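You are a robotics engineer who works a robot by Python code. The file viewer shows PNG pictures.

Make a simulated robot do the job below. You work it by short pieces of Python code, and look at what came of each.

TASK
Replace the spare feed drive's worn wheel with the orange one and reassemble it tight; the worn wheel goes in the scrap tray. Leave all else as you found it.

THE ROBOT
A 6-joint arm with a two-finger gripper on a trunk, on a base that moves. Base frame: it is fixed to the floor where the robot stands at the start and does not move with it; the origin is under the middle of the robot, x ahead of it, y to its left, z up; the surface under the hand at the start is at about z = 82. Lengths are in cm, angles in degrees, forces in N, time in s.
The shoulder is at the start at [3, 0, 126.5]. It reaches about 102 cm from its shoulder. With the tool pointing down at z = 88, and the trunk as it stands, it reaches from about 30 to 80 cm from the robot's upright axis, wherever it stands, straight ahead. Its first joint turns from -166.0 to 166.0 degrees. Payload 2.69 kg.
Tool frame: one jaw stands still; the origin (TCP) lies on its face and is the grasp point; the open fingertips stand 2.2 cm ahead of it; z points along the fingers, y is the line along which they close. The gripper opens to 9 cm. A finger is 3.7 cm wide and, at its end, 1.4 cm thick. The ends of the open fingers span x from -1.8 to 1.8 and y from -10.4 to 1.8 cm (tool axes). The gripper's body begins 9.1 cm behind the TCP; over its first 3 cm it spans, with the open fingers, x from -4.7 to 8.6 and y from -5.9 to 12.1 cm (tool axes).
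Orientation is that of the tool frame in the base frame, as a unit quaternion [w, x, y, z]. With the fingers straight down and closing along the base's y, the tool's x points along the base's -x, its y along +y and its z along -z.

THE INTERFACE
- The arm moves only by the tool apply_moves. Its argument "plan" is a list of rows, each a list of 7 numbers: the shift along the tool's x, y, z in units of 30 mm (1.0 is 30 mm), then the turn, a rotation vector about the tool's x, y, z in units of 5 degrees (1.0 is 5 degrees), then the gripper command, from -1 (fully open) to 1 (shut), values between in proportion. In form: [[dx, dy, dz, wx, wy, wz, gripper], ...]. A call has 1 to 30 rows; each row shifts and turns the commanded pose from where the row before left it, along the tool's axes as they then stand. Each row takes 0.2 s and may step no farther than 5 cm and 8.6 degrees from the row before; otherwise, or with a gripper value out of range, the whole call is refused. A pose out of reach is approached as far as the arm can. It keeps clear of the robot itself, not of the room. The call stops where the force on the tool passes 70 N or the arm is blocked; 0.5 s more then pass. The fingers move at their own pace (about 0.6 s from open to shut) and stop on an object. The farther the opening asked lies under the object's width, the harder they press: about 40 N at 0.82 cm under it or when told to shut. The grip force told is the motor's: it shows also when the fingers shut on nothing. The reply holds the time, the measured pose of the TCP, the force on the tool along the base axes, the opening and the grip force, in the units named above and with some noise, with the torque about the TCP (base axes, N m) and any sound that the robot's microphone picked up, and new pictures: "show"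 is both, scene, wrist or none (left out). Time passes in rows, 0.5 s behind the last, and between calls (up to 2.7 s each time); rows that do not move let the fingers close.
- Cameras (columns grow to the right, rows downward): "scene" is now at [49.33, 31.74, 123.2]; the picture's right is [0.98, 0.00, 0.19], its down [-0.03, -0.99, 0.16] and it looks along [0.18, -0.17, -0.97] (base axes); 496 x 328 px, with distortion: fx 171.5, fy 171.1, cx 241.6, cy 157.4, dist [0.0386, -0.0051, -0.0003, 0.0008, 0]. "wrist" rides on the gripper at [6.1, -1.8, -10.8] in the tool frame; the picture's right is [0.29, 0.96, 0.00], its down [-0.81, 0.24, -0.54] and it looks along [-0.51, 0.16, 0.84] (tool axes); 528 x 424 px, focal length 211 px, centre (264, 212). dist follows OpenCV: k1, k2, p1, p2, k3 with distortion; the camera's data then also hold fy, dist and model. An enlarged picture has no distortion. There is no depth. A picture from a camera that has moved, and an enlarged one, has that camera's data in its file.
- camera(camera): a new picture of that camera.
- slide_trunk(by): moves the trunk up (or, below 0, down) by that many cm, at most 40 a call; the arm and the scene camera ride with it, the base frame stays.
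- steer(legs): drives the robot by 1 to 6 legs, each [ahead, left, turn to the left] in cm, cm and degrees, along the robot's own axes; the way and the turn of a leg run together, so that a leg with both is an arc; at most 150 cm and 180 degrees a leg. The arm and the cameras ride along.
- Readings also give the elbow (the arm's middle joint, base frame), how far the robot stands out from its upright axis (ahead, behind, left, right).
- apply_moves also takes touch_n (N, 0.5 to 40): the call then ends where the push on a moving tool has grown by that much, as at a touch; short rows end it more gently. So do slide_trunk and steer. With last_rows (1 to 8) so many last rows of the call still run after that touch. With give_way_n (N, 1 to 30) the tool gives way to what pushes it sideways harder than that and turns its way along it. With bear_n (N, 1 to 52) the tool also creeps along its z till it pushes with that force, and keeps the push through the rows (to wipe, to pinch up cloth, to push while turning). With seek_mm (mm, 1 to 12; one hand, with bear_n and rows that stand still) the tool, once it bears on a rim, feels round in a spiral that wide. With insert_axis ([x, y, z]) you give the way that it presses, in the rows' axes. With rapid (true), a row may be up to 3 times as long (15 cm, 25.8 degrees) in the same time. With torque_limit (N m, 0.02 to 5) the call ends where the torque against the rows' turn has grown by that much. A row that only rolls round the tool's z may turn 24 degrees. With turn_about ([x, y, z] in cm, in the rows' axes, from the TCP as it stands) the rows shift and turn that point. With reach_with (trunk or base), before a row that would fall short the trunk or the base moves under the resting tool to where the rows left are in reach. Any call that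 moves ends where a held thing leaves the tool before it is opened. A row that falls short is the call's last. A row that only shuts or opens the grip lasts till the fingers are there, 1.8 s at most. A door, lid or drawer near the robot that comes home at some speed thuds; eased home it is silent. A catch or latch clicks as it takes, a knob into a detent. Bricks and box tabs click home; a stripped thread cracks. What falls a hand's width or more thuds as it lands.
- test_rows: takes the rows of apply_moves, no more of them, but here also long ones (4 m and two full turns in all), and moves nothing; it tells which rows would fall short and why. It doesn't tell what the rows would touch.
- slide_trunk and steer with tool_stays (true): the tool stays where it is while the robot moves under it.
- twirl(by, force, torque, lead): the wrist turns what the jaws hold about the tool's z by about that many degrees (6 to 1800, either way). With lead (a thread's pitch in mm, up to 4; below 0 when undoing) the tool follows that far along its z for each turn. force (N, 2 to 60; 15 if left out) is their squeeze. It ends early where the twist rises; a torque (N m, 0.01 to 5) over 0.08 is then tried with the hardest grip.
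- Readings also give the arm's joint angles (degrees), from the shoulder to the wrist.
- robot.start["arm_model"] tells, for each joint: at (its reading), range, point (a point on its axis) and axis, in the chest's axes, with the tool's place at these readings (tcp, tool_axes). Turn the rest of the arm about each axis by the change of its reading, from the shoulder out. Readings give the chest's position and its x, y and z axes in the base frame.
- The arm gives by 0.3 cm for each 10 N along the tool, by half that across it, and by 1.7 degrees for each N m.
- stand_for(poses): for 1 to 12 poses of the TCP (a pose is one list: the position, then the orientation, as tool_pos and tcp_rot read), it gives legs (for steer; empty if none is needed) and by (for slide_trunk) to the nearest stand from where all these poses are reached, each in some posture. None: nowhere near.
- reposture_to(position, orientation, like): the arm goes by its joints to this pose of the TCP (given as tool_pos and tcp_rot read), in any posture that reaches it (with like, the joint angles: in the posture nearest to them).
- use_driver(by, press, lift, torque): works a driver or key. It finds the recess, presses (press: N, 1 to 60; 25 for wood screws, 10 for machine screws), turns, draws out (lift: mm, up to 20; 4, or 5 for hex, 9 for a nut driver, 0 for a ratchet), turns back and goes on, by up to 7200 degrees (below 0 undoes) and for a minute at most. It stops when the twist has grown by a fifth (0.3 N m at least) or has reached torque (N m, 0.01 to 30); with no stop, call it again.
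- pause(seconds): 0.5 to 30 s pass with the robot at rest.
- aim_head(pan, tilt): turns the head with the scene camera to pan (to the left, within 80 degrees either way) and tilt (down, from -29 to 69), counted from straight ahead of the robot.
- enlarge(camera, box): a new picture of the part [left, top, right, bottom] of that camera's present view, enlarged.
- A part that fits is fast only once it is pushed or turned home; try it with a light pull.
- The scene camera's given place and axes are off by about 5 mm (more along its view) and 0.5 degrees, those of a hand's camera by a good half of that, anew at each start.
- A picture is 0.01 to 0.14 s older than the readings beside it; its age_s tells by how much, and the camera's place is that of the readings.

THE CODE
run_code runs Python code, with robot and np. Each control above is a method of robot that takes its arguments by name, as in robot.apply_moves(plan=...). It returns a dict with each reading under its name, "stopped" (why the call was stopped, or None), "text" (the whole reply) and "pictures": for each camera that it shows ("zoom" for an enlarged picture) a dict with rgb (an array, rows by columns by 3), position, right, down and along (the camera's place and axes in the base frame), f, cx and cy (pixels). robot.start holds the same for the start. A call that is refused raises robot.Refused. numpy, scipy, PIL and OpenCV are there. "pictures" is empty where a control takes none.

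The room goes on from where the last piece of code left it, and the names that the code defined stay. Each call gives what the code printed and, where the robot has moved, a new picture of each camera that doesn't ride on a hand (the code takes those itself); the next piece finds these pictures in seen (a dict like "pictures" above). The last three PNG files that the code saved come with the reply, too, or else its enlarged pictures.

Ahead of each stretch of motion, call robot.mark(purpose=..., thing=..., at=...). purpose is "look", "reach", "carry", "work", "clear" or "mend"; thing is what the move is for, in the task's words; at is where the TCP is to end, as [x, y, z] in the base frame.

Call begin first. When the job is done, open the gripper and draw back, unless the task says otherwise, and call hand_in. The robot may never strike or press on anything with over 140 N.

Request:
begin()

```text
The code runs in /workdir/runs/start0.
t: 0.0
tool_pos: [47.48, 21.75, 116.39]
tcp_rot: [-0.001, 0.001, 1.0, -0.001]
wrist_force: [-1.4, 0.7, -0.5]
wrist_torque: [-0.03, 0.03, 0.0]
opening: 8.99
finger_force: 0.1
joint angles: [-26.2, 21.9, 0.0, 110.3, -0.1, 47.7, 26.2]
elbow: [20.15, 8.33, 162.87]
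trunk travel left (down, up): [-33.3, 20.7]
robot x, y, heading: [-0.06, 0.11, -0.0]
stands out: [53.6, 27.0, 34.1, 27.0]
chest position: [0.37, 0.17, 126.33]
chest axes: [[1.0, 0.0, -0.0025], [0.0, 1.0, -0.001], [0.0025, 0.001, 1.0]]
head pan, tilt: [-10.9, 9.6]
at 0 s; pictures: scene
```

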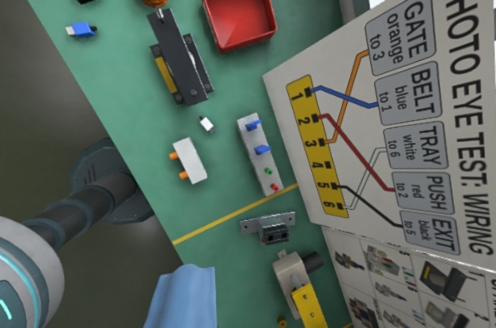

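```python
from PIL import Image
import json
for k,v in robot.start.items():
    if k!='pictures': print(k, v)
for k,v in robot.start['pictures'].items():
    print(k, {a:b for a,b in v.items() if a!='rgb'})
r=robot.camera(camera='wrist')
print(r['text'])
p=r['pictures']['wrist']
print({a:b for a,b in p.items() if a!='rgb'})
Image.fromarray(p['rgb']).resize((1056,848),Image.LANCZOS).save('w.png')
r=robot.camera(camera='scene')
p=r['pictures']['scene']
Image.fromarray(p['rgb']).resize((1488,984),Image.LANCZOS).save('s.png')
```

```text
stopped None
text t: 0.0
tool_pos: [47.48, 21.75, 116.39]
tcp_rot: [-0.001, 0.001, 1.0, -0.001]
wrist_force: [-1.4, 0.7, -0.5]
wrist_torque: [-0.03, 0.03, 0.0]
opening: 8.99
finger_force: 0.1
joint angles: [-26.2, 21.9, 0.0, 110.3, -0.1, 47.7, 26.2]
elbow: [20.15, 8.33, 162.87]
trunk travel left (down, up): [-33.3, 20.7]
robot x, y, heading: [-0.06, 0.11, -0.0]
stands out: [53.6, 27.0, 34.1, 27.0]
chest position: [0.37, 0.17, 126.33]
chest axes: [[1.0, 0.0, -0.0025], [0.0, 1.0, -0.001], [0.0025, 0.001, 1.0]]
head pan, tilt: [-10.9, 9.6]
t 0.0
tool_pos [47.48, 21.75, 116.39]
tcp_rot [-0.001, 0.001, 1.0, -0.001]
wrist_force [-1.4, 0.7, -0.5]
wrist_torque [-0.03, 0.03, 0.0]
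opening 8.99
finger_force 0.1
joint angles [-26.2, 21.9, 0.0, 110.3, -0.1, 47.7, 26.2]
elbow [20.15, 8.33, 162.87]
trunk travel left (down, up) [-33.3, 20.7]
robot x, y, heading [-0.06, 0.11, -0.0]
stands out [53.6, 27.0, 34.1, 27.0]
chest position [0.37, 0.17, 126.33]
chest axes [[1.0, 0.0, -0.0025], [0.0, 1.0, -0.001], [0.0025, 0.001, 1.0]]
head pan, tilt [-10.9, 9.6]
arm_model {'at': [-26.17, 21.95, 0.0, 110.26, -0.05, 47.72, 26.2], 'range': [[-164.0, 164.0], [-84.0, 118.0], [0.0, 0.0], [2.0, 147.0], [-164.0, 164.0], [-115.0, 115.0], [-172.0, 172.0]], 'point': [[2.72, -0.11, -17.24], [2.68, -0.13, 0.07], [6.73, 1.86, 11.37], [19.48, 8.13, 36.27], [29.85, 13.22, 31.18], [46.82, 21.56, 14.13], [46.84, 21.57, 7.13]], 'axis': [[0.0025, 0.001, -1.0], [-0.441, 0.8975, -0.0002], [0.0, 0.0, 0.0], [-0.441, 0.8975, -0.0002], [0.6665, 0.3274, -0.6697], [-0.4416, 0.8972, -0.0009], [0.004, 0.001, -1.0]], 'slides': [False, False, False, False, False, False, False], 'tcp': [46.91, 21.58, -9.67], 'tool_axes': [[-1.0, -0.0001, -0.004], [-0.0001, 1.0, 0.001], [0.004, 0.001, -1.0]]}
scene {'position': array([ 49.33,  31.74, 123.2 ]), 'right': array([9.823e-01, 3.000e-04, 1.872e-01]), 'down': array([-0.031 , -0.9859,  0.1643]), 'along': array([ 0.1847, -0.1672, -0.9685]), 'f': 171.5, 'cx': 241.6, 'cy': 157.4, 'fy': 171.1, 'dist': array([ 0.0386, -0.0051, -0.0003,  0.0008,  0.    ]), 'model': 'radial', 'age_s': 0.043}
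wrist {'position': array([ 41.28,  20.1 , 126.93]), 'right': array([-2.877e-01,  9.577e-01, -1.000e-04]), 'down': array([0.8087, 0.2431, 0.5356]), 'along': array([ 0.513 ,  0.154 , -0.8445]), 'f': 210.6, 'cx': 264.0, 'cy': 212.0, 'age_s': 0.022}
taken
{'position': array([ 41.28,  20.1 , 126.93]), 'right': array([-2.877e-01,  9.577e-01, -1.000e-04]), 'down': array([0.8087, 0.2431, 0.5356]), 'along': array([ 0.513 ,  0.154 , -0.8445]), 'f': 210.6, 'cx': 264.0, 'cy': 212.0, 'age_s': 0.022}
at 0 s; pictures: w.png, s.png
```

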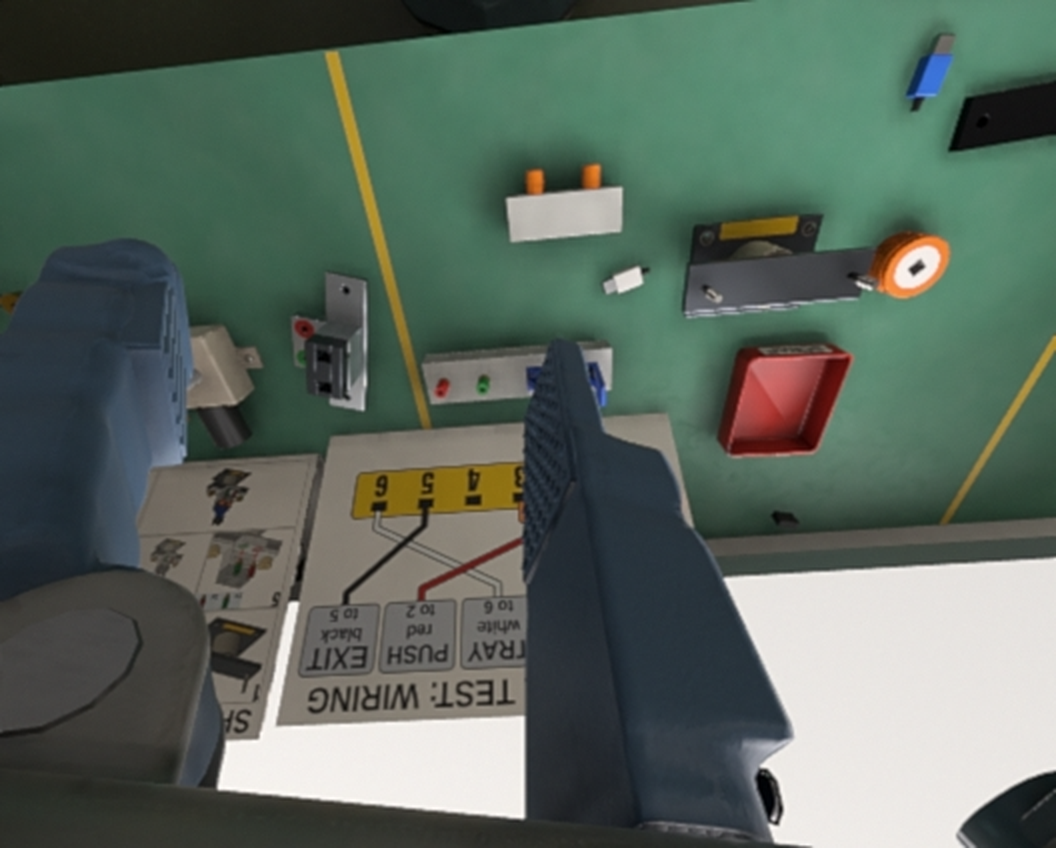

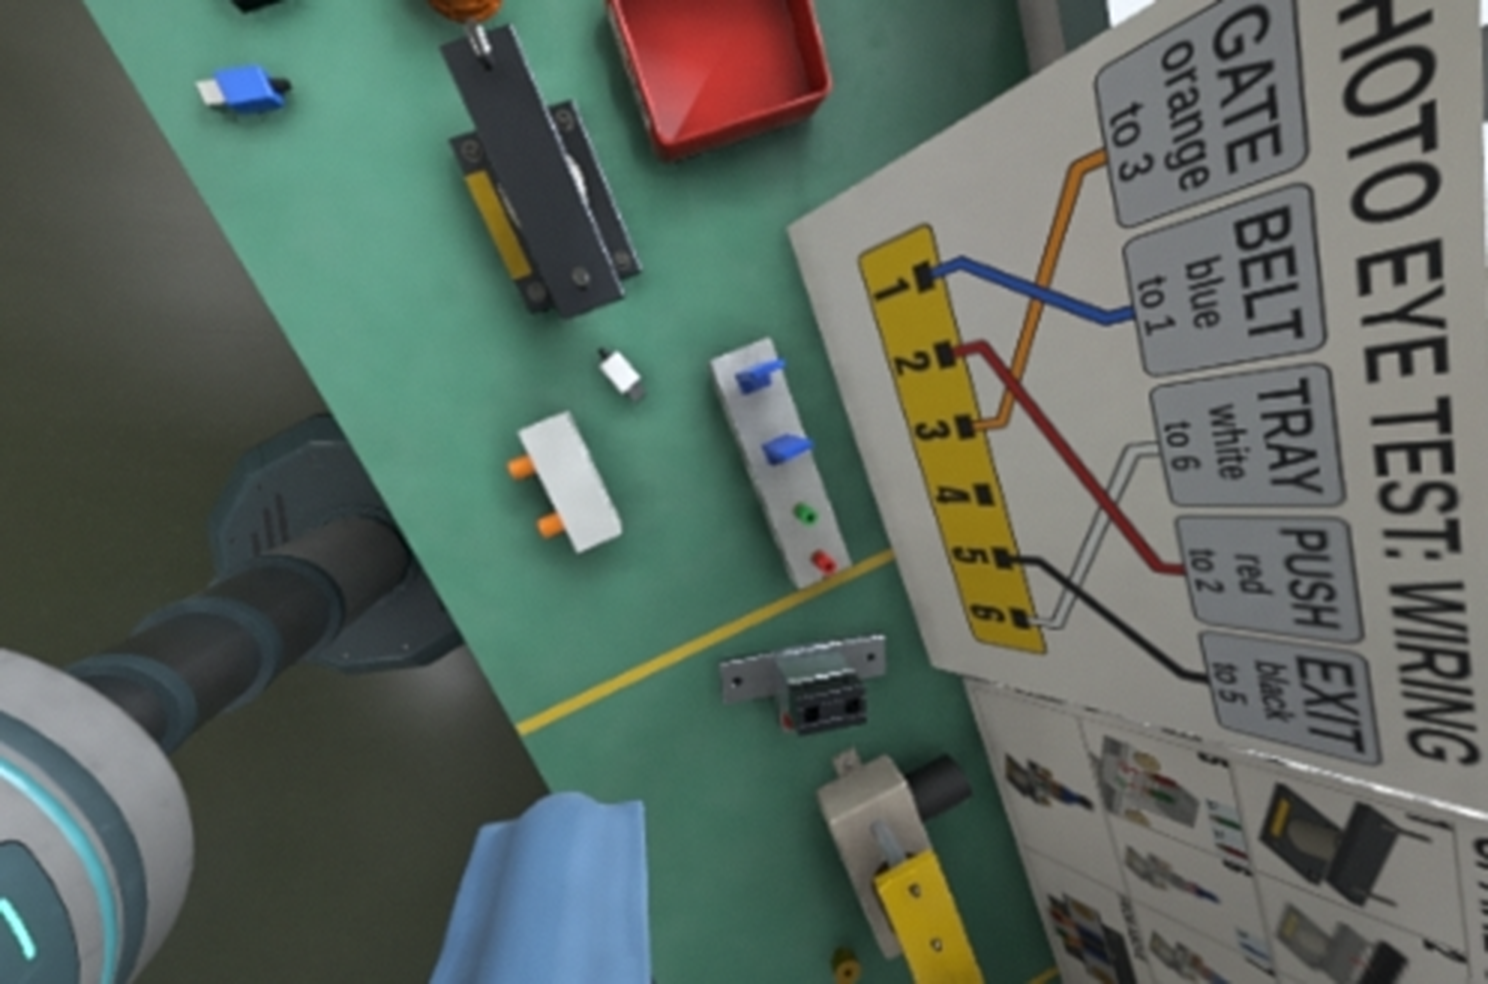

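```python
def zoom(cam,box,name):
    r=robot.enlarge(camera=cam,box=box)
    p=r['pictures']['zoom']
    im=Image.fromarray(p['rgb'])
    s=1000/max(im.size)
    im.resize((int(im.size[0]*s),int(im.size[1]*s)),Image.LANCZOS).save(name)
    print(name,p['rgb'].shape,{a:b for a,b in p.items() if a!='rgb'})
    return p
z1=zoom('scene',[316,208,496,328],'a.png')
z2=zoom('scene',[110,0,290,120],'b.png')
z3=zoom('wrist',[330,80,490,200],'c.png')
```

```text
a.png (324, 496, 3) {'position': array([ 49.33,  31.74, 123.2 ]), 'right': array([9.823e-01, 3.000e-04, 1.872e-01]), 'down': array([-0.031 , -0.9859,  0.1643]), 'along': array([ 0.1847, -0.1672, -0.9685]), 'f': 475.3, 'cx': -183.6, 'cy': -133.1, 'age_s': 0.043}
b.png (324, 496, 3) {'position': array([ 49.33,  31.74, 123.2 ]), 'right': array([9.823e-01, 3.000e-04, 1.872e-01]), 'down': array([-0.031 , -0.9859,  0.1643]), 'along': array([ 0.1847, -0.1672, -0.9685]), 'f': 477.2, 'cx': 360.5, 'cy': 426.2, 'age_s': 0.043}
c.png (424, 528, 3) {'position': array([ 41.28,  20.1 , 126.93]), 'right': array([-2.877e-01,  9.577e-01, -1.000e-04]), 'down': array([0.8087, 0.2431, 0.5356]), 'along': array([ 0.513 ,  0.154 , -0.8445]), 'f': 694.9, 'cx': -217.8, 'cy': 449.6, 'age_s': 0.022}
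at 0 s; pictures: a.png, b.png, c.png
```

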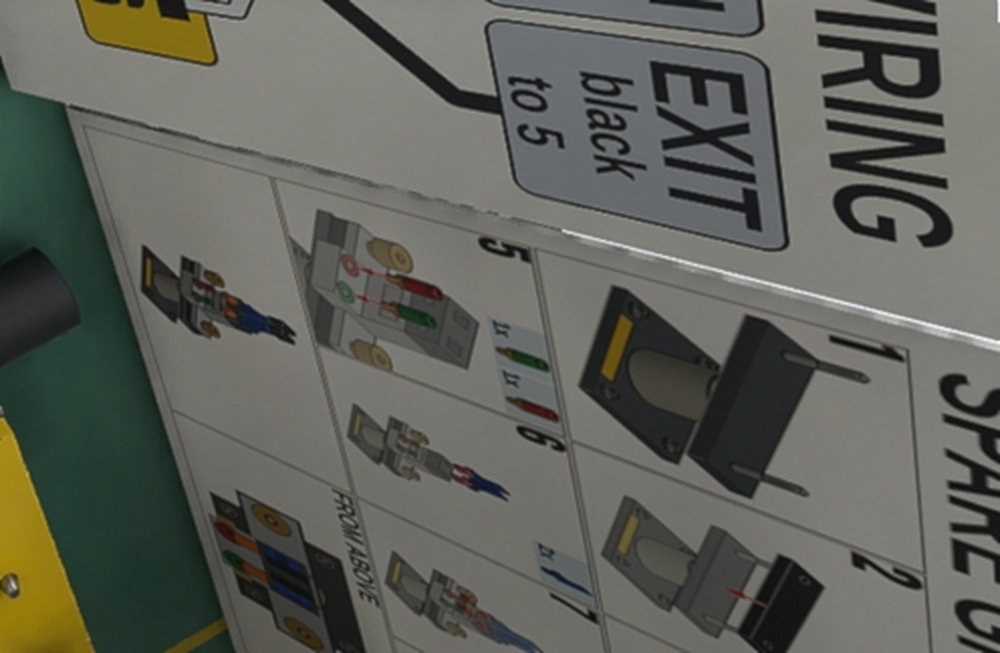

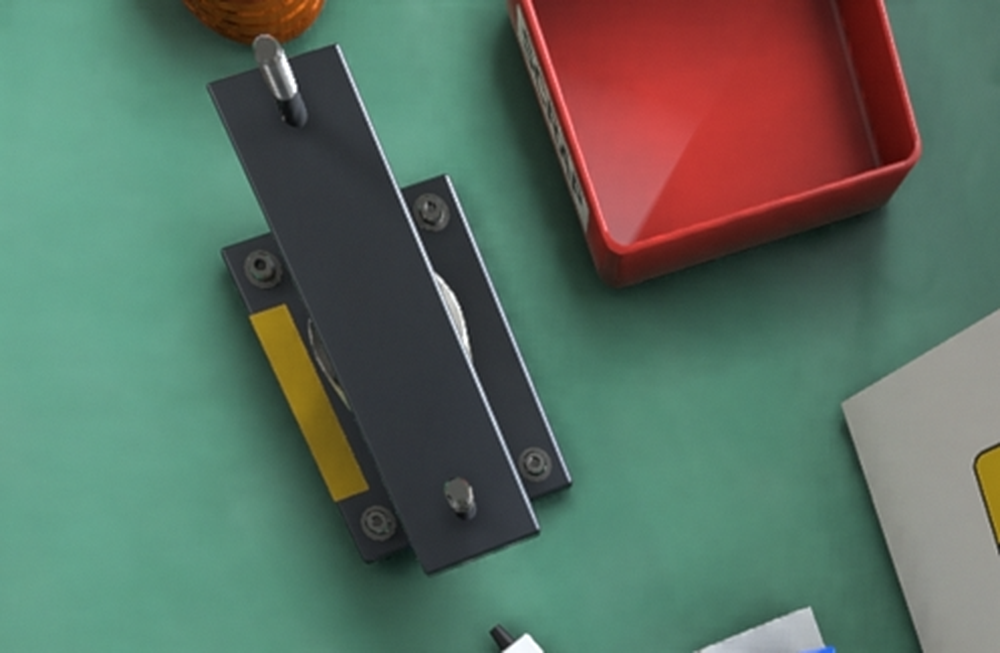

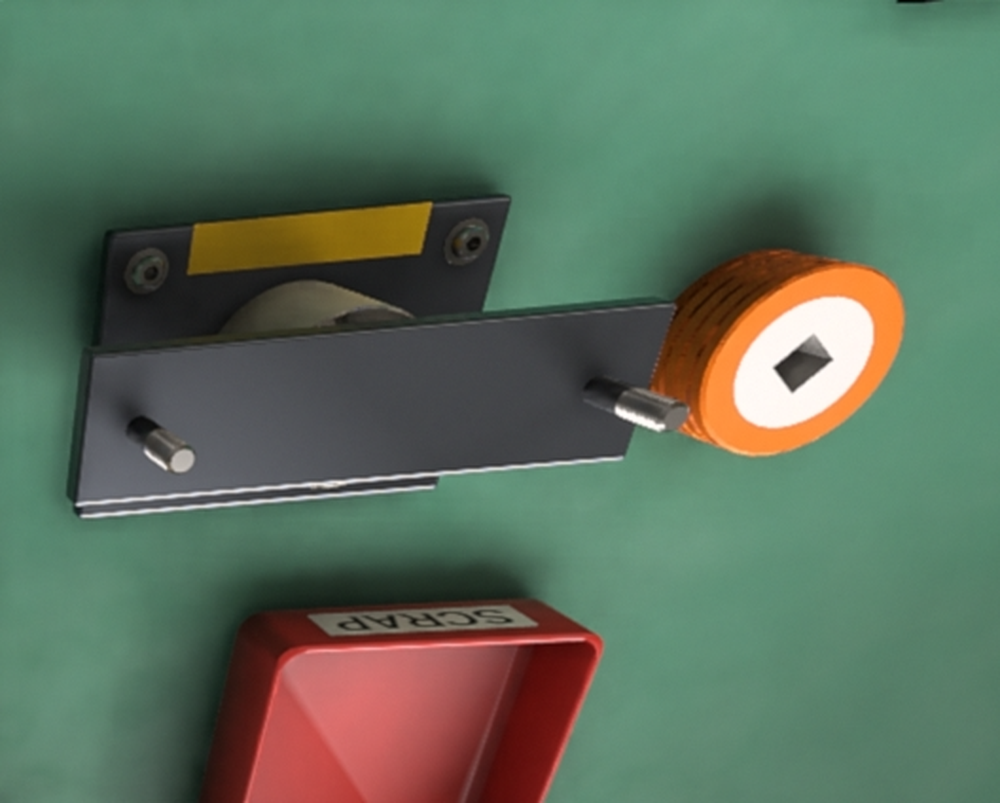

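```python
z1=zoom('wrist',[408,0,528,100],'a.png')
z2=zoom('scene',[210,200,390,328],'b.png')
z3=zoom('wrist',[0,90,200,250],'c.png')
```

```text
a.png (424, 528, 3) {'position': array([ 41.28,  20.1 , 126.93]), 'right': array([-2.877e-01,  9.577e-01, -1.000e-04]), 'down': array([0.8087, 0.2431, 0.5356]), 'along': array([ 0.513 ,  0.154 , -0.8445]), 'f': 892.9, 'cx': -591.4, 'cy': 898.9, 'age_s': 0.022}
b.png (324, 496, 3) {'position': array([ 49.33,  31.74, 123.2 ]), 'right': array([9.823e-01, 3.000e-04, 1.872e-01]), 'down': array([-0.031 , -0.9859,  0.1643]), 'along': array([ 0.1847, -0.1672, -0.9685]), 'f': 447.9, 'cx': 100.6, 'cy': -108.7, 'age_s': 0.043}
c.png (424, 528, 3) {'position': array([ 41.28,  20.1 , 126.93]), 'right': array([-2.877e-01,  9.577e-01, -1.000e-04]), 'down': array([0.8087, 0.2431, 0.5356]), 'along': array([ 0.513 ,  0.154 , -0.8445]), 'f': 555.9, 'cx': 697.0, 'cy': 322.9, 'age_s': 0.022}
at 0 s; pictures: a.png, b.png, c.png
```

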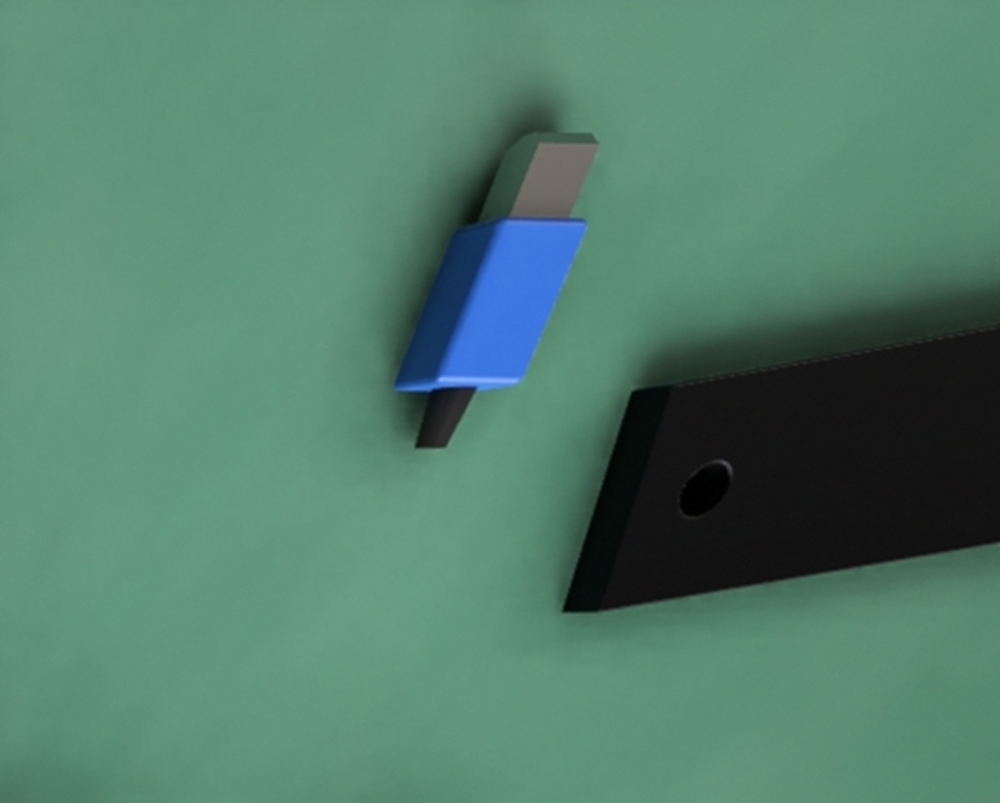

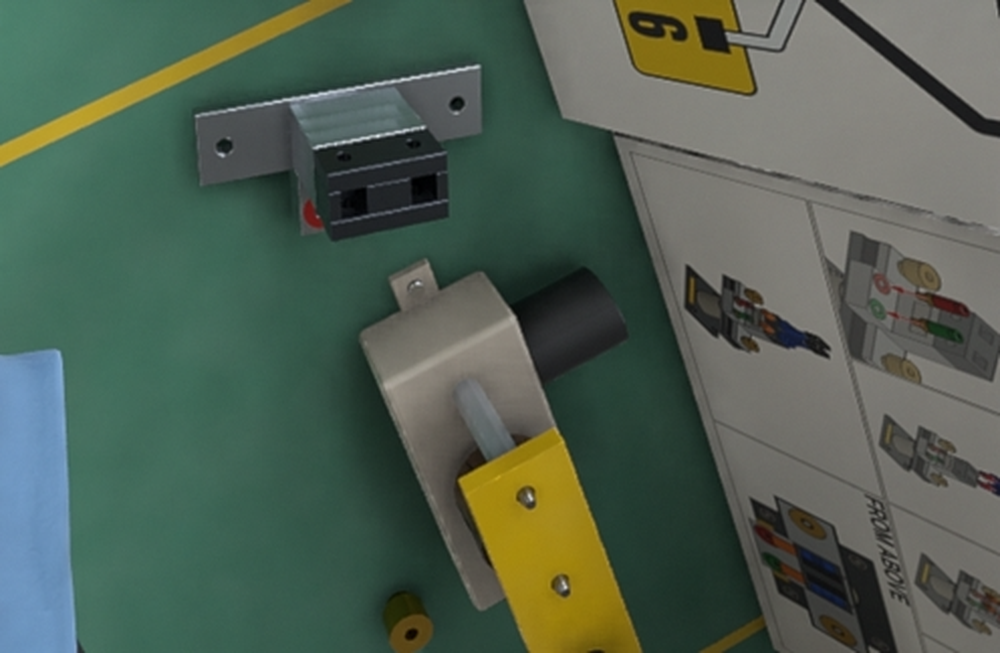

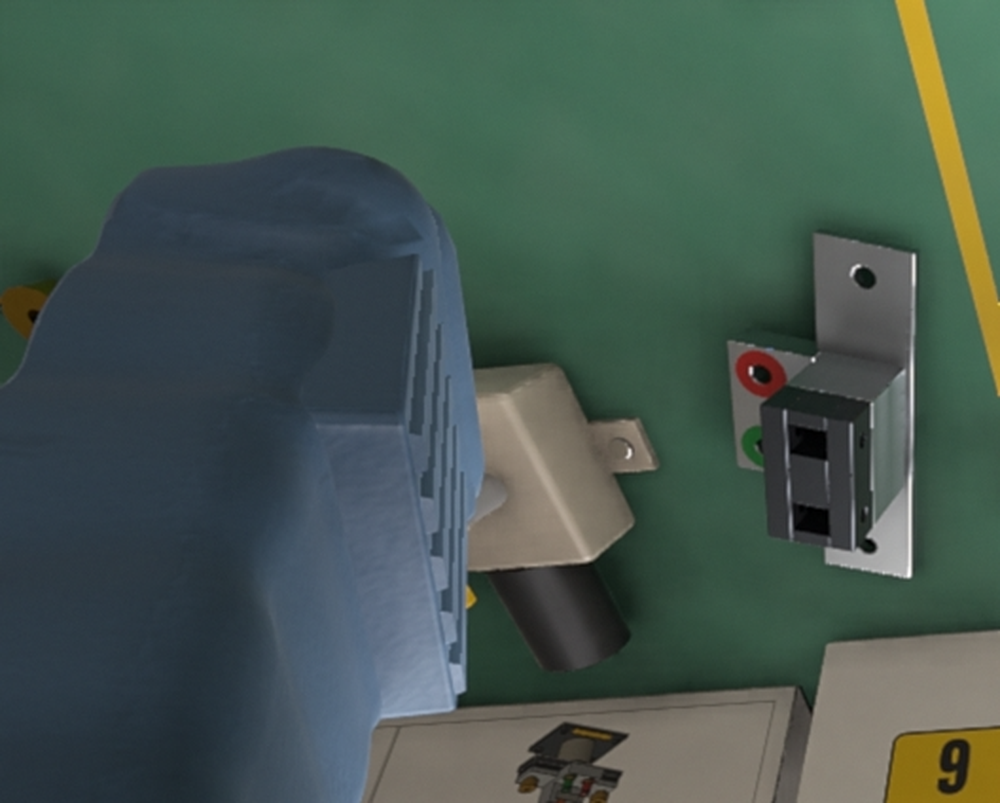

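```python
import cv2
from scipy.spatial.transform import Rotation as Rot, Slerp
def ray(p,u,v):
    if 'dist' in p and p.get('dist') is not None:
        K=np.array([[p['f'],0,p['cx']],[0,p.get('fy',p['f']),p['cy']],[0,0,1.]])
        x,y=cv2.undistortPoints(np.array([[[u,v]]],float),K,np.array(p['dist'],float))[0,0]
    else:
        x,y=(u-p['cx'])/p['f'],(v-p['cy'])/p['f']
    d=x*np.array(p['right'])+y*np.array(p['down'])+np.array(p['along'])
    return np.array(p['position'],float),d/np.linalg.norm(d)
def onz(p,u,v,z):
    o,d=ray(p,u,v); return o+d*(z-o[2])/d[2]
def tri(*obs):
    A=np.zeros((3,3));b=np.zeros(3);R=[]
    for p,u,v in obs:
        o,d=ray(p,u,v);M=np.eye(3)-np.outer(d,d);A+=M;b+=M@o;R.append((o,M))
    x=np.linalg.solve(A,b)
    return x.round(2),[round(float(np.linalg.norm(M@(x-o))),2) for o,M in R]
def proj(p,X):
    d=np.array(X,float)-p['position'];z=d@p['along'];x=d@p['right']/z;y=d@p['down']/z
    if p.get('dist') is not None:
        k1,k2,p1,p2,k3=p['dist'];r2=x*x+y*y;c=1+k1*r2+k2*r2*r2+k3*r2**3
        x,y=x*c+2*p1*x*y+p2*(r2+2*x*x),y*c+p1*(r2+2*y*y)+2*p2*x*y
    return np.array([p['cx']+p['f']*x,p['cy']+p.get('fy',p['f'])*y])
def Z(p,u,v):  # coords in the 1000 px saved zoom
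    s=max(p['rgb'].shape[:2])/1000
    return (p,u*s,v*s)
S0=robot.camera(camera='scene')['pictures']['scene'];W0=robot.camera(camera='wrist')['pictures']['wrist']
np.set_printoptions(suppress=True,precision=3)
print('lug screw',tri(Z(z2,416,288),Z(z3,622,449)))
print('hole',tri(Z(z2,224,147),Z(z3,864,275)))
print('board corner',tri(Z(z2,562,118),Z(z3,826,645)))
print('tape end',tri((S0,521/3,729/3),(W0,332/2,52/2)), onz(S0,521/3,729/3,82),onz(W0,166,26,82))
print('nut',tri(Z(z2,410,634),Z(z3,35,316)))
print('board corner L',tri((S0,787/3,229/3),(W0,667/2,414/2)))
print('EXIT corner',tri((S0,1380/3,765/3),(W0,298/2,673/2)))
print('orange',onz(W0,918/2,267/2,84.5))
print('tray',onz(W0,786/2,400/2,85))
print('yellow corner',tri(Z(z2,562,438),Z(z3,476,603)))
for uv in [(526,497),(561,586),(596,652)]:
    print([onz(*Z(z2,*uv),z) for z in (90,92,94)])
```

```text
lug screw (array([70.4 , -6.06, 79.83]), [0.26, 0.26])
hole (array([58.72,  4.52, 80.14]), [0.03, 0.03])
board corner (array([78.41,  4.25, 80.83]), [0.34, 0.34])
tape end (array([39.01,  1.17, 78.06]), [0.27, 0.27]) [40.117  3.688 82.   ] [38.983  2.832 82.   ]
nut (array([ 71.44, -31.48,  79.21]), [0.37, 0.37])
board corner L (array([61.16, 42.99, 84.52]), [0.16, 0.16])
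EXIT corner (array([ 90.65,  10.41, 103.75]), [0.44, 0.44])
orange [39.052 58.707 84.5  ]
tray [55.209 54.924 85.   ]
yellow corner (array([73.58, -6.94, 89.49]), [0.16, 0.16])
[array([71.357, -9.113, 90.   ]), array([70.03 , -6.652, 92.   ]), array([68.703, -4.191, 94.   ])]
[array([ 73.602, -14.708,  90.   ]), array([ 72.14, -11.91,  92.  ]), array([70.678, -9.111, 94.   ])]
[array([ 75.876, -19.219,  90.   ]), array([ 74.277, -16.149,  92.   ]), array([ 72.678, -13.08 ,  94.   ])]
at 0 s; pictures: none, as the robot has not moved
```

```python
def q2R(q): return Rot.from_quat([q[1],q[2],q[3],q[0]])
def R2q(R):
    x,y,z,w=R.as_quat(); return [float(w),float(x),float(y),float(z)]
RD=Rot.from_matrix(np.diag([-1,1,-1.]))
def down(yaw): return Rot.from_euler('z',yaw,degrees=True)*RD
st={'r':robot.start,'g':-1.0}
def upd(r,pr=True):
    st['r']=r
    if pr: print(r['text'])
    return r
def cur(): return np.array(st['r']['tool_pos'],float),q2R(st['r']['tcp_rot'])
def gval(op): return float(np.clip(1-2*op/9.0,-1,1))
def rows_from(poses,p0,R0):
    rows=[]
    for p,R,g in poses:
        d=R0.inv().apply(p-p0)/3.0; w=(R0.inv()*R).as_rotvec(degrees=True)/5
        rows.append([*map(float,d),*map(float,w),float(g)]); p0,R0=p,R
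    return rows
def path(way,step=3.5,rstep=7.5,start=None,ease=True,blend=0.0):
    # way: list of (pos,R or None,opening or None); one flowing path through them
    p0,R0=start or cur(); g0=st['g']
    P=[p0];Rs=[R0];G=[g0]
    for p,R,op in way:
        P.append(np.array(p,float));Rs.append(R if R is not None else Rs[-1]);G.append(gval(op) if op is not None else G[-1])
    L=[max(np.linalg.norm(P[i+1]-P[i])/step,np.degrees((Rs[i].inv()*Rs[i+1]).magnitude())/rstep,1e-3) for i in range(len(way))]
    T=np.r_[0,np.cumsum(L)]; tot=T[-1]
    n=int(np.ceil(tot+(1.0 if ease else 0)))
    w=np.ones(n)
    if ease and n>=3: w[0]=w[-1]=0.5
    s=np.clip(np.cumsum(w)/w.sum()*tot,0,tot)
    sl=Slerp(T,Rot.concatenate(Rs));P=np.array(P)
    def pos(t): return np.array([np.interp(t,T,P[:,k]) for k in range(3)])
    poses=[]
    for t in s:
        b=min(blend,t,tot-t)
        pp=np.mean([pos(t+b*a) for a in np.linspace(-1,1,9)],0)
        poses.append((pp,sl(t),np.interp(t,T,G)))
    return rows_from(poses,p0,R0)
def go(way,step=3.5,rstep=7.5,show=None,hold=0,blend=0.0,pr=True,**kw):
    rows=path(way,step,rstep,blend=blend)
    rows+= [[0,0,0,0,0,0,rows[-1][6]]]*hold
    for i in range(0,len(rows),30):
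        k=dict(kw)
        if show and i+30>=len(rows): k['show']=show
        r=robot.apply_moves(plan=rows[i:i+30],**k)
        st['g']=rows[i:i+30][-1][6]; upd(r,False)
        if r['stopped']: break
    if pr: print(r['text'])
    return r
def save(p,name,s=2):
    im=Image.fromarray(p['rgb']); im.resize((im.size[0]*s,im.size[1]*s),Image.LANCZOS).save(name)
print(onz(S0,85/3,0,82),onz(S0,550/3,795/3,82))
robot.mark(purpose='reach',thing='spare feed drive',at=[62,-10,112])
r=go([([62,-10,112],down(15),None)],show='both')
W1=r['pictures']['wrist'];S1=r['pictures']['scene']
print({a:b for a,b in S1.items() if a!='rgb'})
save(W1,'w.png');save(S1,'s.png')
```

```text
[20.104 53.063 82.   ] [42.103 -2.706 82.   ]
t: 3.5
tool_pos: [62.03, -10.0, 112.1]
tcp_rot: [0.0, -0.131, 0.991, -0.001]
wrist_force: [-0.1, 0.7, -0.2]
wrist_torque: [-0.02, -0.02, -0.01]
opening: 8.99
finger_force: 0.0
joint angles: [9.6, 37.1, 0.0, 91.4, -0.1, 51.3, -24.6]
elbow: [30.05, -4.85, 156.37]
joints allow a turn about the tool's z of: [190.0, -140.0]
trunk travel left (down, up): [-33.3, 20.7]
robot x, y, heading: [-0.06, 0.11, -0.0]
stands out: [67.4, 27.0, 27.0, 27.0]
chest position: [0.39, -0.06, 126.43]
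chest axes: [[1.0, -0.0001, -0.0033], [0.0001, 1.0, 0.0005], [0.0033, -0.0005, 1.0]]
head pan, tilt: [-10.9, 9.6]
{'position': array([ 61.22,   0.06, 118.98]), 'right': array([0.948, 0.255, 0.189]), 'down': array([ 0.226, -0.96 ,  0.165]), 'along': array([ 0.223, -0.114, -0.968]), 'f': 171.5, 'cx': 241.6, 'cy': 157.4, 'fy': 171.1, 'dist': array([ 0.039, -0.005, -0.   ,  0.001,  0.   ]), 'model': 'radial', 'age_s': 0.042}
at 4 s; pictures: scene, w.png, s.png
```

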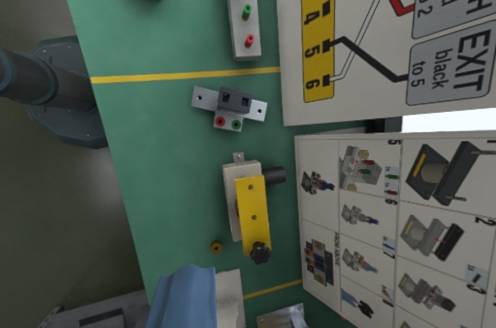

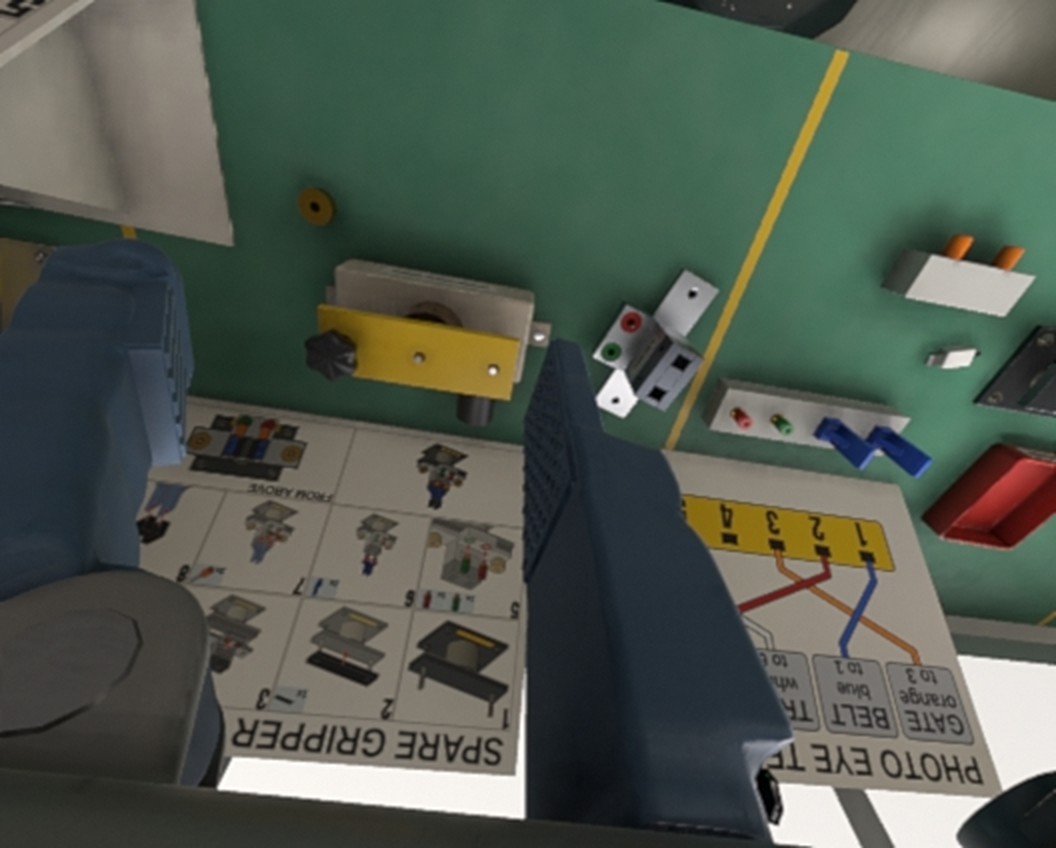

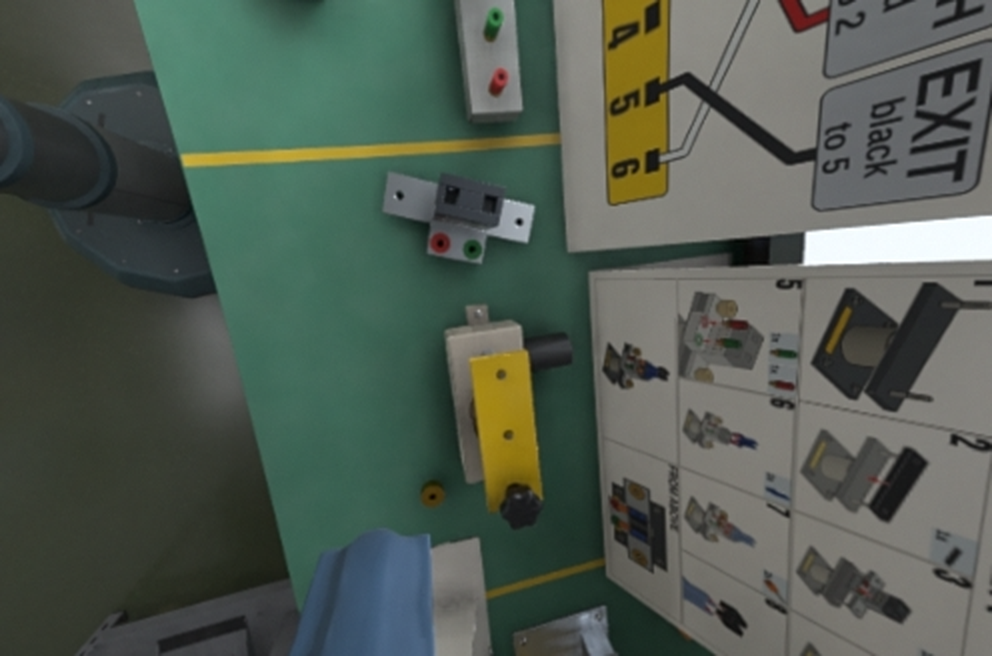

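```python
a1=zoom('wrist',[145,110,285,222],'a.png')
b1=zoom('scene',[160,148,340,268],'b.png')
c1=zoom('wrist',[0,0,180,140],'c.png')
```

```text
a.png (424, 528, 3) {'position': array([ 56.69, -13.27, 122.8 ]), 'right': array([-0.527,  0.85 , -0.001]), 'down': array([0.718, 0.446, 0.535]), 'along': array([ 0.455,  0.281, -0.845]), 'f': 794.2, 'cx': 448.8, 'cy': 385.5, 'age_s': 0.022}
b.png (324, 496, 3) {'position': array([ 61.22,   0.06, 118.98]), 'right': array([0.948, 0.255, 0.189]), 'down': array([ 0.226, -0.96 ,  0.165]), 'along': array([ 0.223, -0.114, -0.968]), 'f': 468.7, 'cx': 226.0, 'cy': 25.7, 'age_s': 0.042}
c.png (424, 528, 3) {'position': array([ 56.69, -13.27, 122.8 ]), 'right': array([-0.527,  0.85 , -0.001]), 'down': array([0.718, 0.446, 0.535]), 'along': array([ 0.455,  0.281, -0.845]), 'f': 617.7, 'cx': 774.4, 'cy': 621.9, 'age_s': 0.022}
at 4 s; pictures: a.png, b.png, c.png
```

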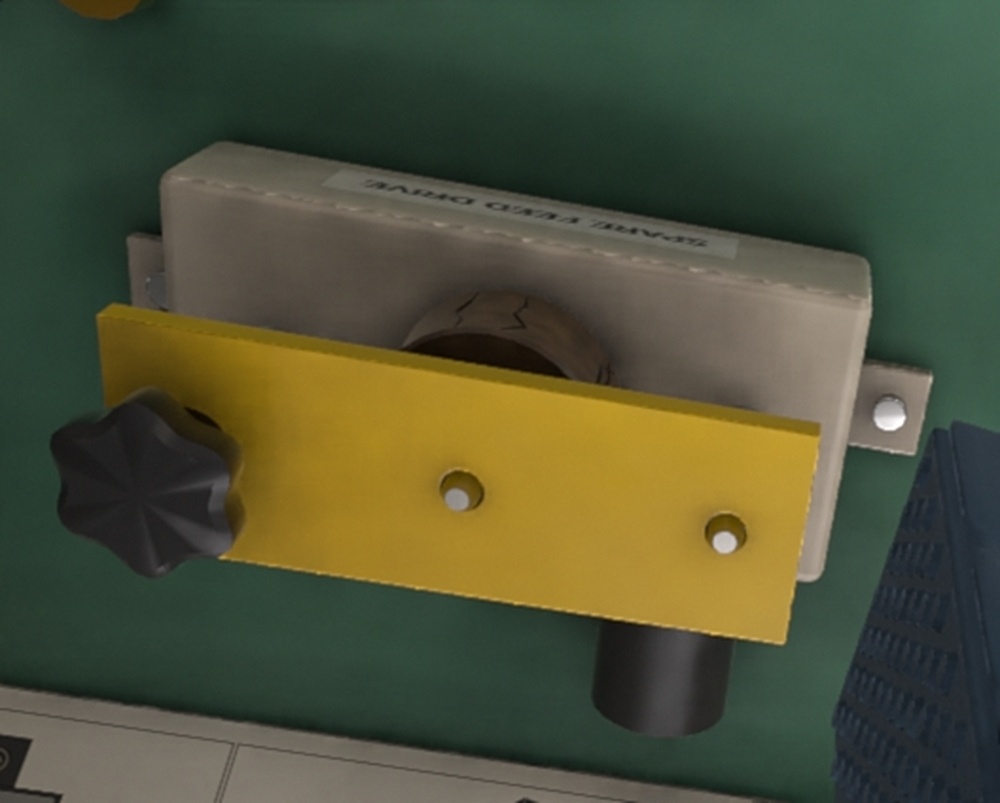

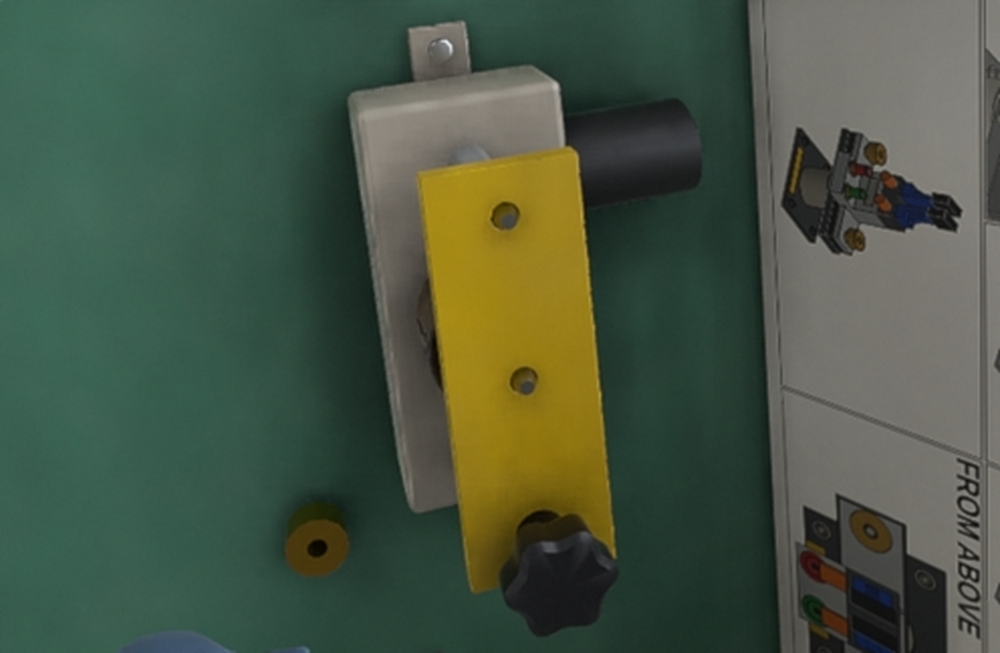

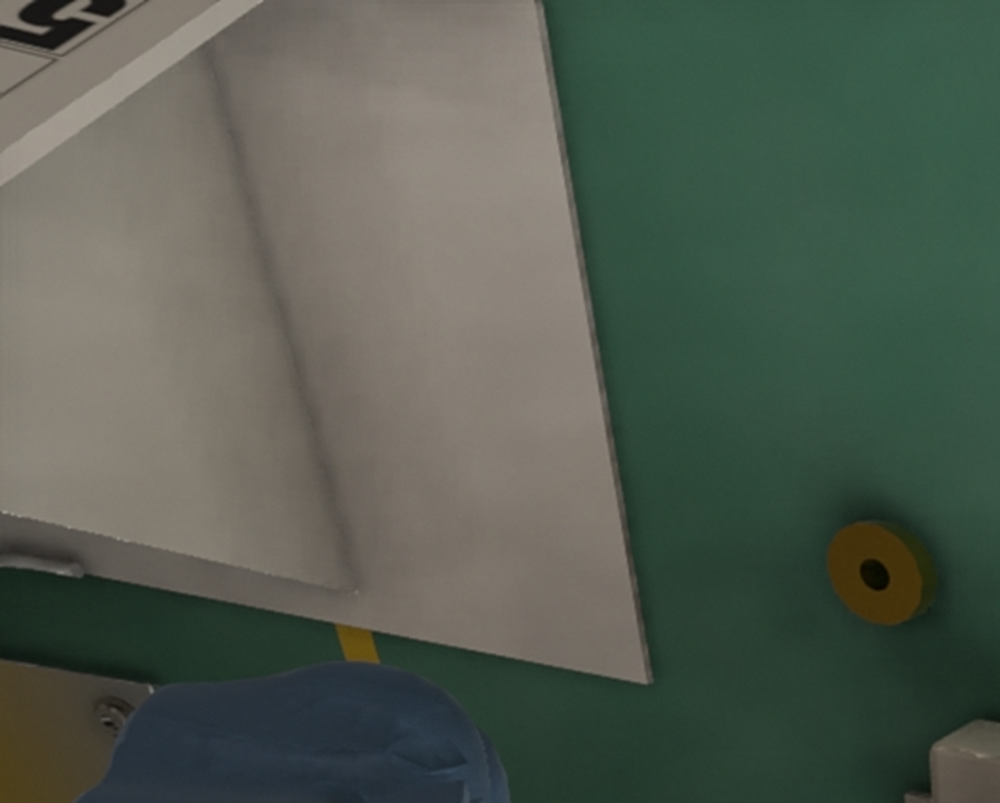

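```python
print('pin tip',tri(Z(a1,724,541),Z(b1,509,218)))
print('shaft tip',tri(Z(a1,456,498),Z(b1,528,386)))
print('knob top',tri(Z(a1,137,497),Z(b1,562,586)))
print('lug screw',tri(Z(a1,890,414),Z(b1,441,49)))
print('plate c1',tri(Z(a1,820,436),Z(b1,421,177)))
print('plate c2',tri(Z(a1,785,644),Z(b1,578,151)))
print('plate c3',tri(Z(a1,97,318),Z(b1,472,593)))
print('nut',tri(Z(c1,875,574),Z(b1,317,548)))
print('lug corner',tri(Z(a1,933,373),Z(b1,408,29)))
print('base corner',tri(Z(c1,647,684),(S1,479/2,538/2)))
print('tape',tri((W1,842/2,52/2),(S1,183/2,161/2),(S0,521/3,729/3),(W0,332/2,52/2)))
print('lug screw 4',tri(Z(a1,890,414),Z(b1,441,49),Z(z2,416,288),Z(z3,622,449)))
a2=zoom('scene',[0,258,110,328],'a.png')
b2=zoom('scene',[200,248,360,328],'b.png')
c2=zoom('wrist',[0,0,88,70],'c.png')
```

```text
pin tip (array([70.73, -7.96, 91.31]), [0.08, 0.08])
shaft tip (array([ 73.15, -13.61,  90.87]), [0.13, 0.13])
knob top (array([ 75.58, -19.39,  92.76]), [0.29, 0.29])
lug screw (array([69.12, -4.31, 81.89]), [0.03, 0.03])
plate c1 (array([67.65, -7.32, 90.84]), [0.01, 0.01])
plate c2 (array([72.35, -5.39, 91.26]), [0.07, 0.07])
plate c3 (array([ 73.75, -22.04,  89.95]), [0.22, 0.22])
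nut (array([ 69.76, -27.44,  80.86]), [0.06, 0.06])
lug corner (array([67.62, -3.86, 81.52]), [0.08, 0.08])
base corner (array([ 77.66, -33.59,  79.45]), [0.13, 0.13])
tape (array([39.33,  2.87, 81.24]), [0.63, 0.4, 0.63, 0.49])
lug screw 4 (array([69.11, -4.39, 82.08]), [0.09, 0.09, 0.39, 0.52])
a.png (324, 496, 3) {'position': array([ 61.22,   0.06, 118.98]), 'right': array([0.948, 0.255, 0.189]), 'down': array([ 0.226, -0.96 ,  0.165]), 'along': array([ 0.223, -0.114, -0.968]), 'f': 813.2, 'cx': 1090.4, 'cy': -453.1, 'age_s': 0.042}
b.png (324, 496, 3) {'position': array([ 61.22,   0.06, 118.98]), 'right': array([0.948, 0.255, 0.189]), 'down': array([ 0.226, -0.96 ,  0.165]), 'along': array([ 0.223, -0.114, -0.968]), 'f': 543.6, 'cx': 130.4, 'cy': -206.1, 'age_s': 0.042}
c.png (424, 528, 3) {'position': array([ 56.69, -13.27, 122.8 ]), 'right': array([-0.527,  0.85 , -0.001]), 'down': array([0.718, 0.446, 0.535]), 'along': array([ 0.455,  0.281, -0.845]), 'f': 1263.5, 'cx': 1584.0, 'cy': 1272.0, 'age_s': 0.022}
at 4 s; pictures: a.png, b.png, c.png
```

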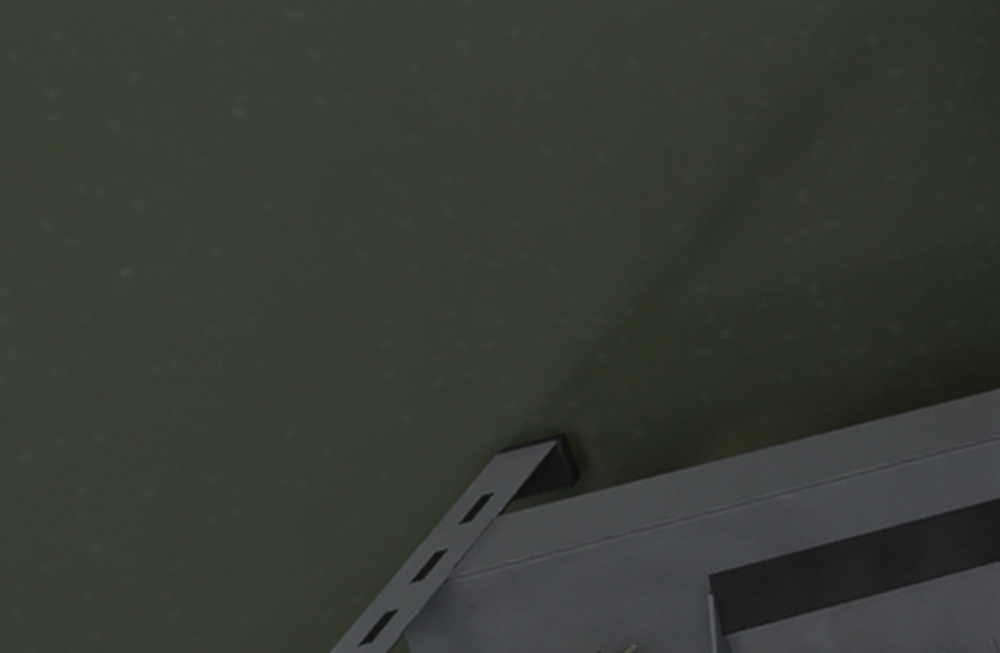

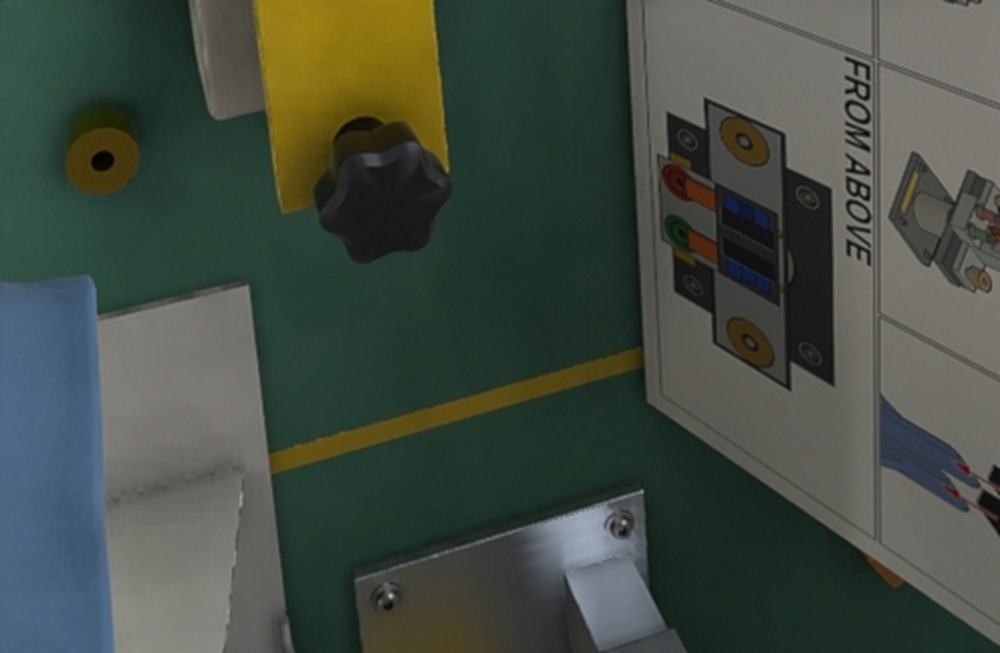

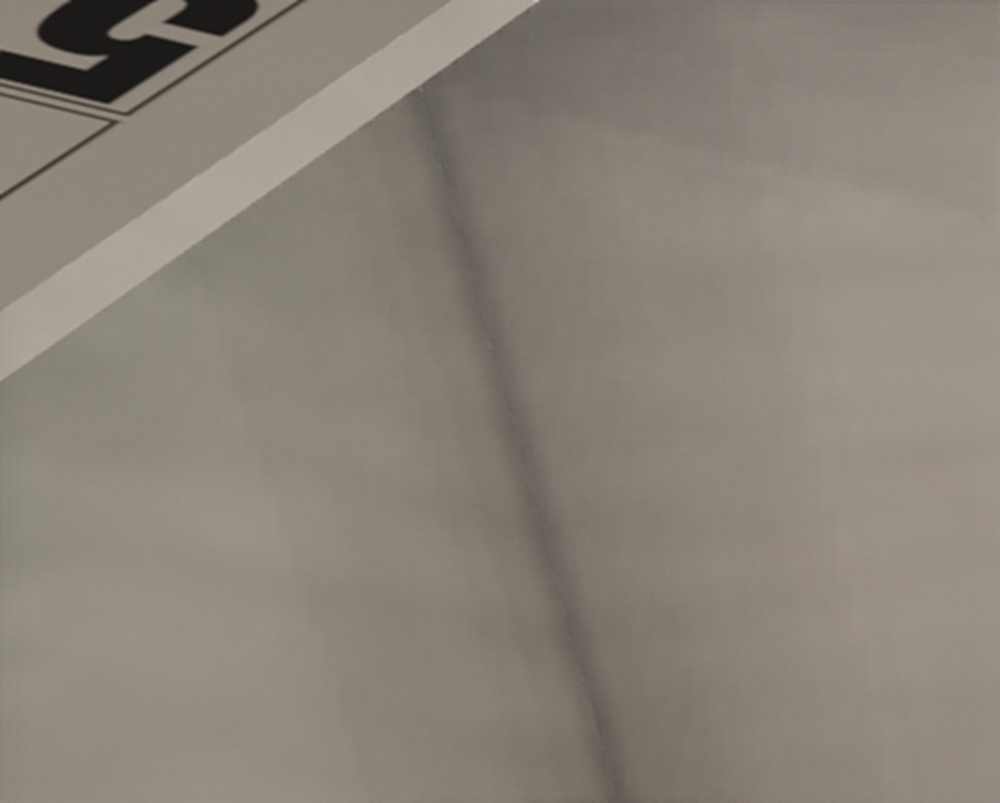

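```python
A=onz(*Z(c1,647,684),82.2);B=onz(*Z(c1,538,0),82.2);print(A,B)
ex=(A-B)/np.linalg.norm(A-B);ey=np.cross([0,0,1],ex);print(ex,np.degrees(np.arctan2(ex[1],ex[0])))
for off in (0,4,8):
  for uv in [(0,312),(452,0)]:
    o,d=ray(*Z(c2,*uv));t=((A+off*ey-o)@ey)/(d@ey);print(off,o+t*d)
print('strut',onz(*Z(c1,356,592),82.2),onz(*Z(c1,210,45),82.2))
# other boards
print('gripper board BL',tri((S1,589/2,271/2),Z(z2,614,135),(W0,320/2,454/2)))
print('gripper board TL',tri((W1,516/2,773/2),(W0,258/2,738/2)))
print('photo board TR',tri((W0,277/2,724/2),(S1,992/2,225/2)))
print('photo board BL',tri((W0,667/2,414/2),(W1,900/2,485/2),(S0,787/3,229/3)))
print('photo board BR',tri(Z(z2,562,118),Z(z3,826,645),(S1,567/2,251/2)))
```

```text
[ 76.462 -32.351  82.2  ] [ 61.104 -38.014  82.2  ]
[0.938 0.346 0.   ] 20.24029000056344
0 [ 66.155 -36.152  97.254]
0 [ 63.235 -37.228  91.935]
4 [ 64.625 -32.453 101.384]
4 [ 62.177 -33.355  96.925]
8 [ 63.095 -28.754 105.514]
8 [ 61.119 -29.482 101.914]
strut [ 78.442 -40.636  82.2  ] [ 66.399 -44.989  82.2  ]
gripper board BL (array([80.73,  3.52, 81.89]), [0.16, 0.24, 0.33])
gripper board TL (array([ 94.19,   8.75, 108.73]), [0.08, 0.08])
photo board TR (array([ 90.95,   9.86, 106.47]), [2.14, 2.14])
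photo board BL (array([61.63, 43.5 , 83.13]), [0.28, 0.15, 0.22])
photo board BR (array([77.33,  4.93, 82.13]), [0.35, 0.46, 0.17])
at 4 s; pictures: none, as the robot has not moved
```

```python
print('rack foot',onz(*Z(a2,560,460),0))
Rl=Rot.from_euler('z',-30,degrees=True)*Rot.from_euler('y',-30,degrees=True)*down(-8)
robot.mark(purpose='look',thing='instruction board beside the spare feed drive',at=[48,-27,118])
r=go([([48,-27,118],Rl,None)],show='both')
W2=r['pictures']['wrist'];S2=r['pictures']['scene']
save(W2,'w.png');save(S2,'s.png')
```

```text
rack foot [  -1.346 -136.96     0.   ]
t: 6.0
tool_pos: [48.12, -26.92, 117.87]
tcp_rot: [0.254, 0.317, 0.913, -0.047]
wrist_force: [0.3, 0.0, -0.8]
wrist_torque: [0.03, 0.0, -0.04]
opening: 8.99
finger_force: 0.1
joint angles: [31.3, 13.6, 0.0, 126.8, 5.8, 9.6, 1.5]
elbow: [14.21, -7.01, 164.95]
joints allow a turn about the tool's z of: [170.0, -180.0]
trunk travel left (down, up): [-33.3, 20.7]
robot x, y, heading: [-0.06, 0.11, -0.0]
stands out: [55.4, 27.0, 27.0, 36.4]
chest position: [0.24, -0.11, 126.45]
chest axes: [[1.0, 0.0, -0.002], [0.0, 1.0, 0.001], [0.002, -0.001, 1.0]]
head pan, tilt: [-10.9, 9.6]
at 6 s; pictures: scene, w.png, s.png
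```

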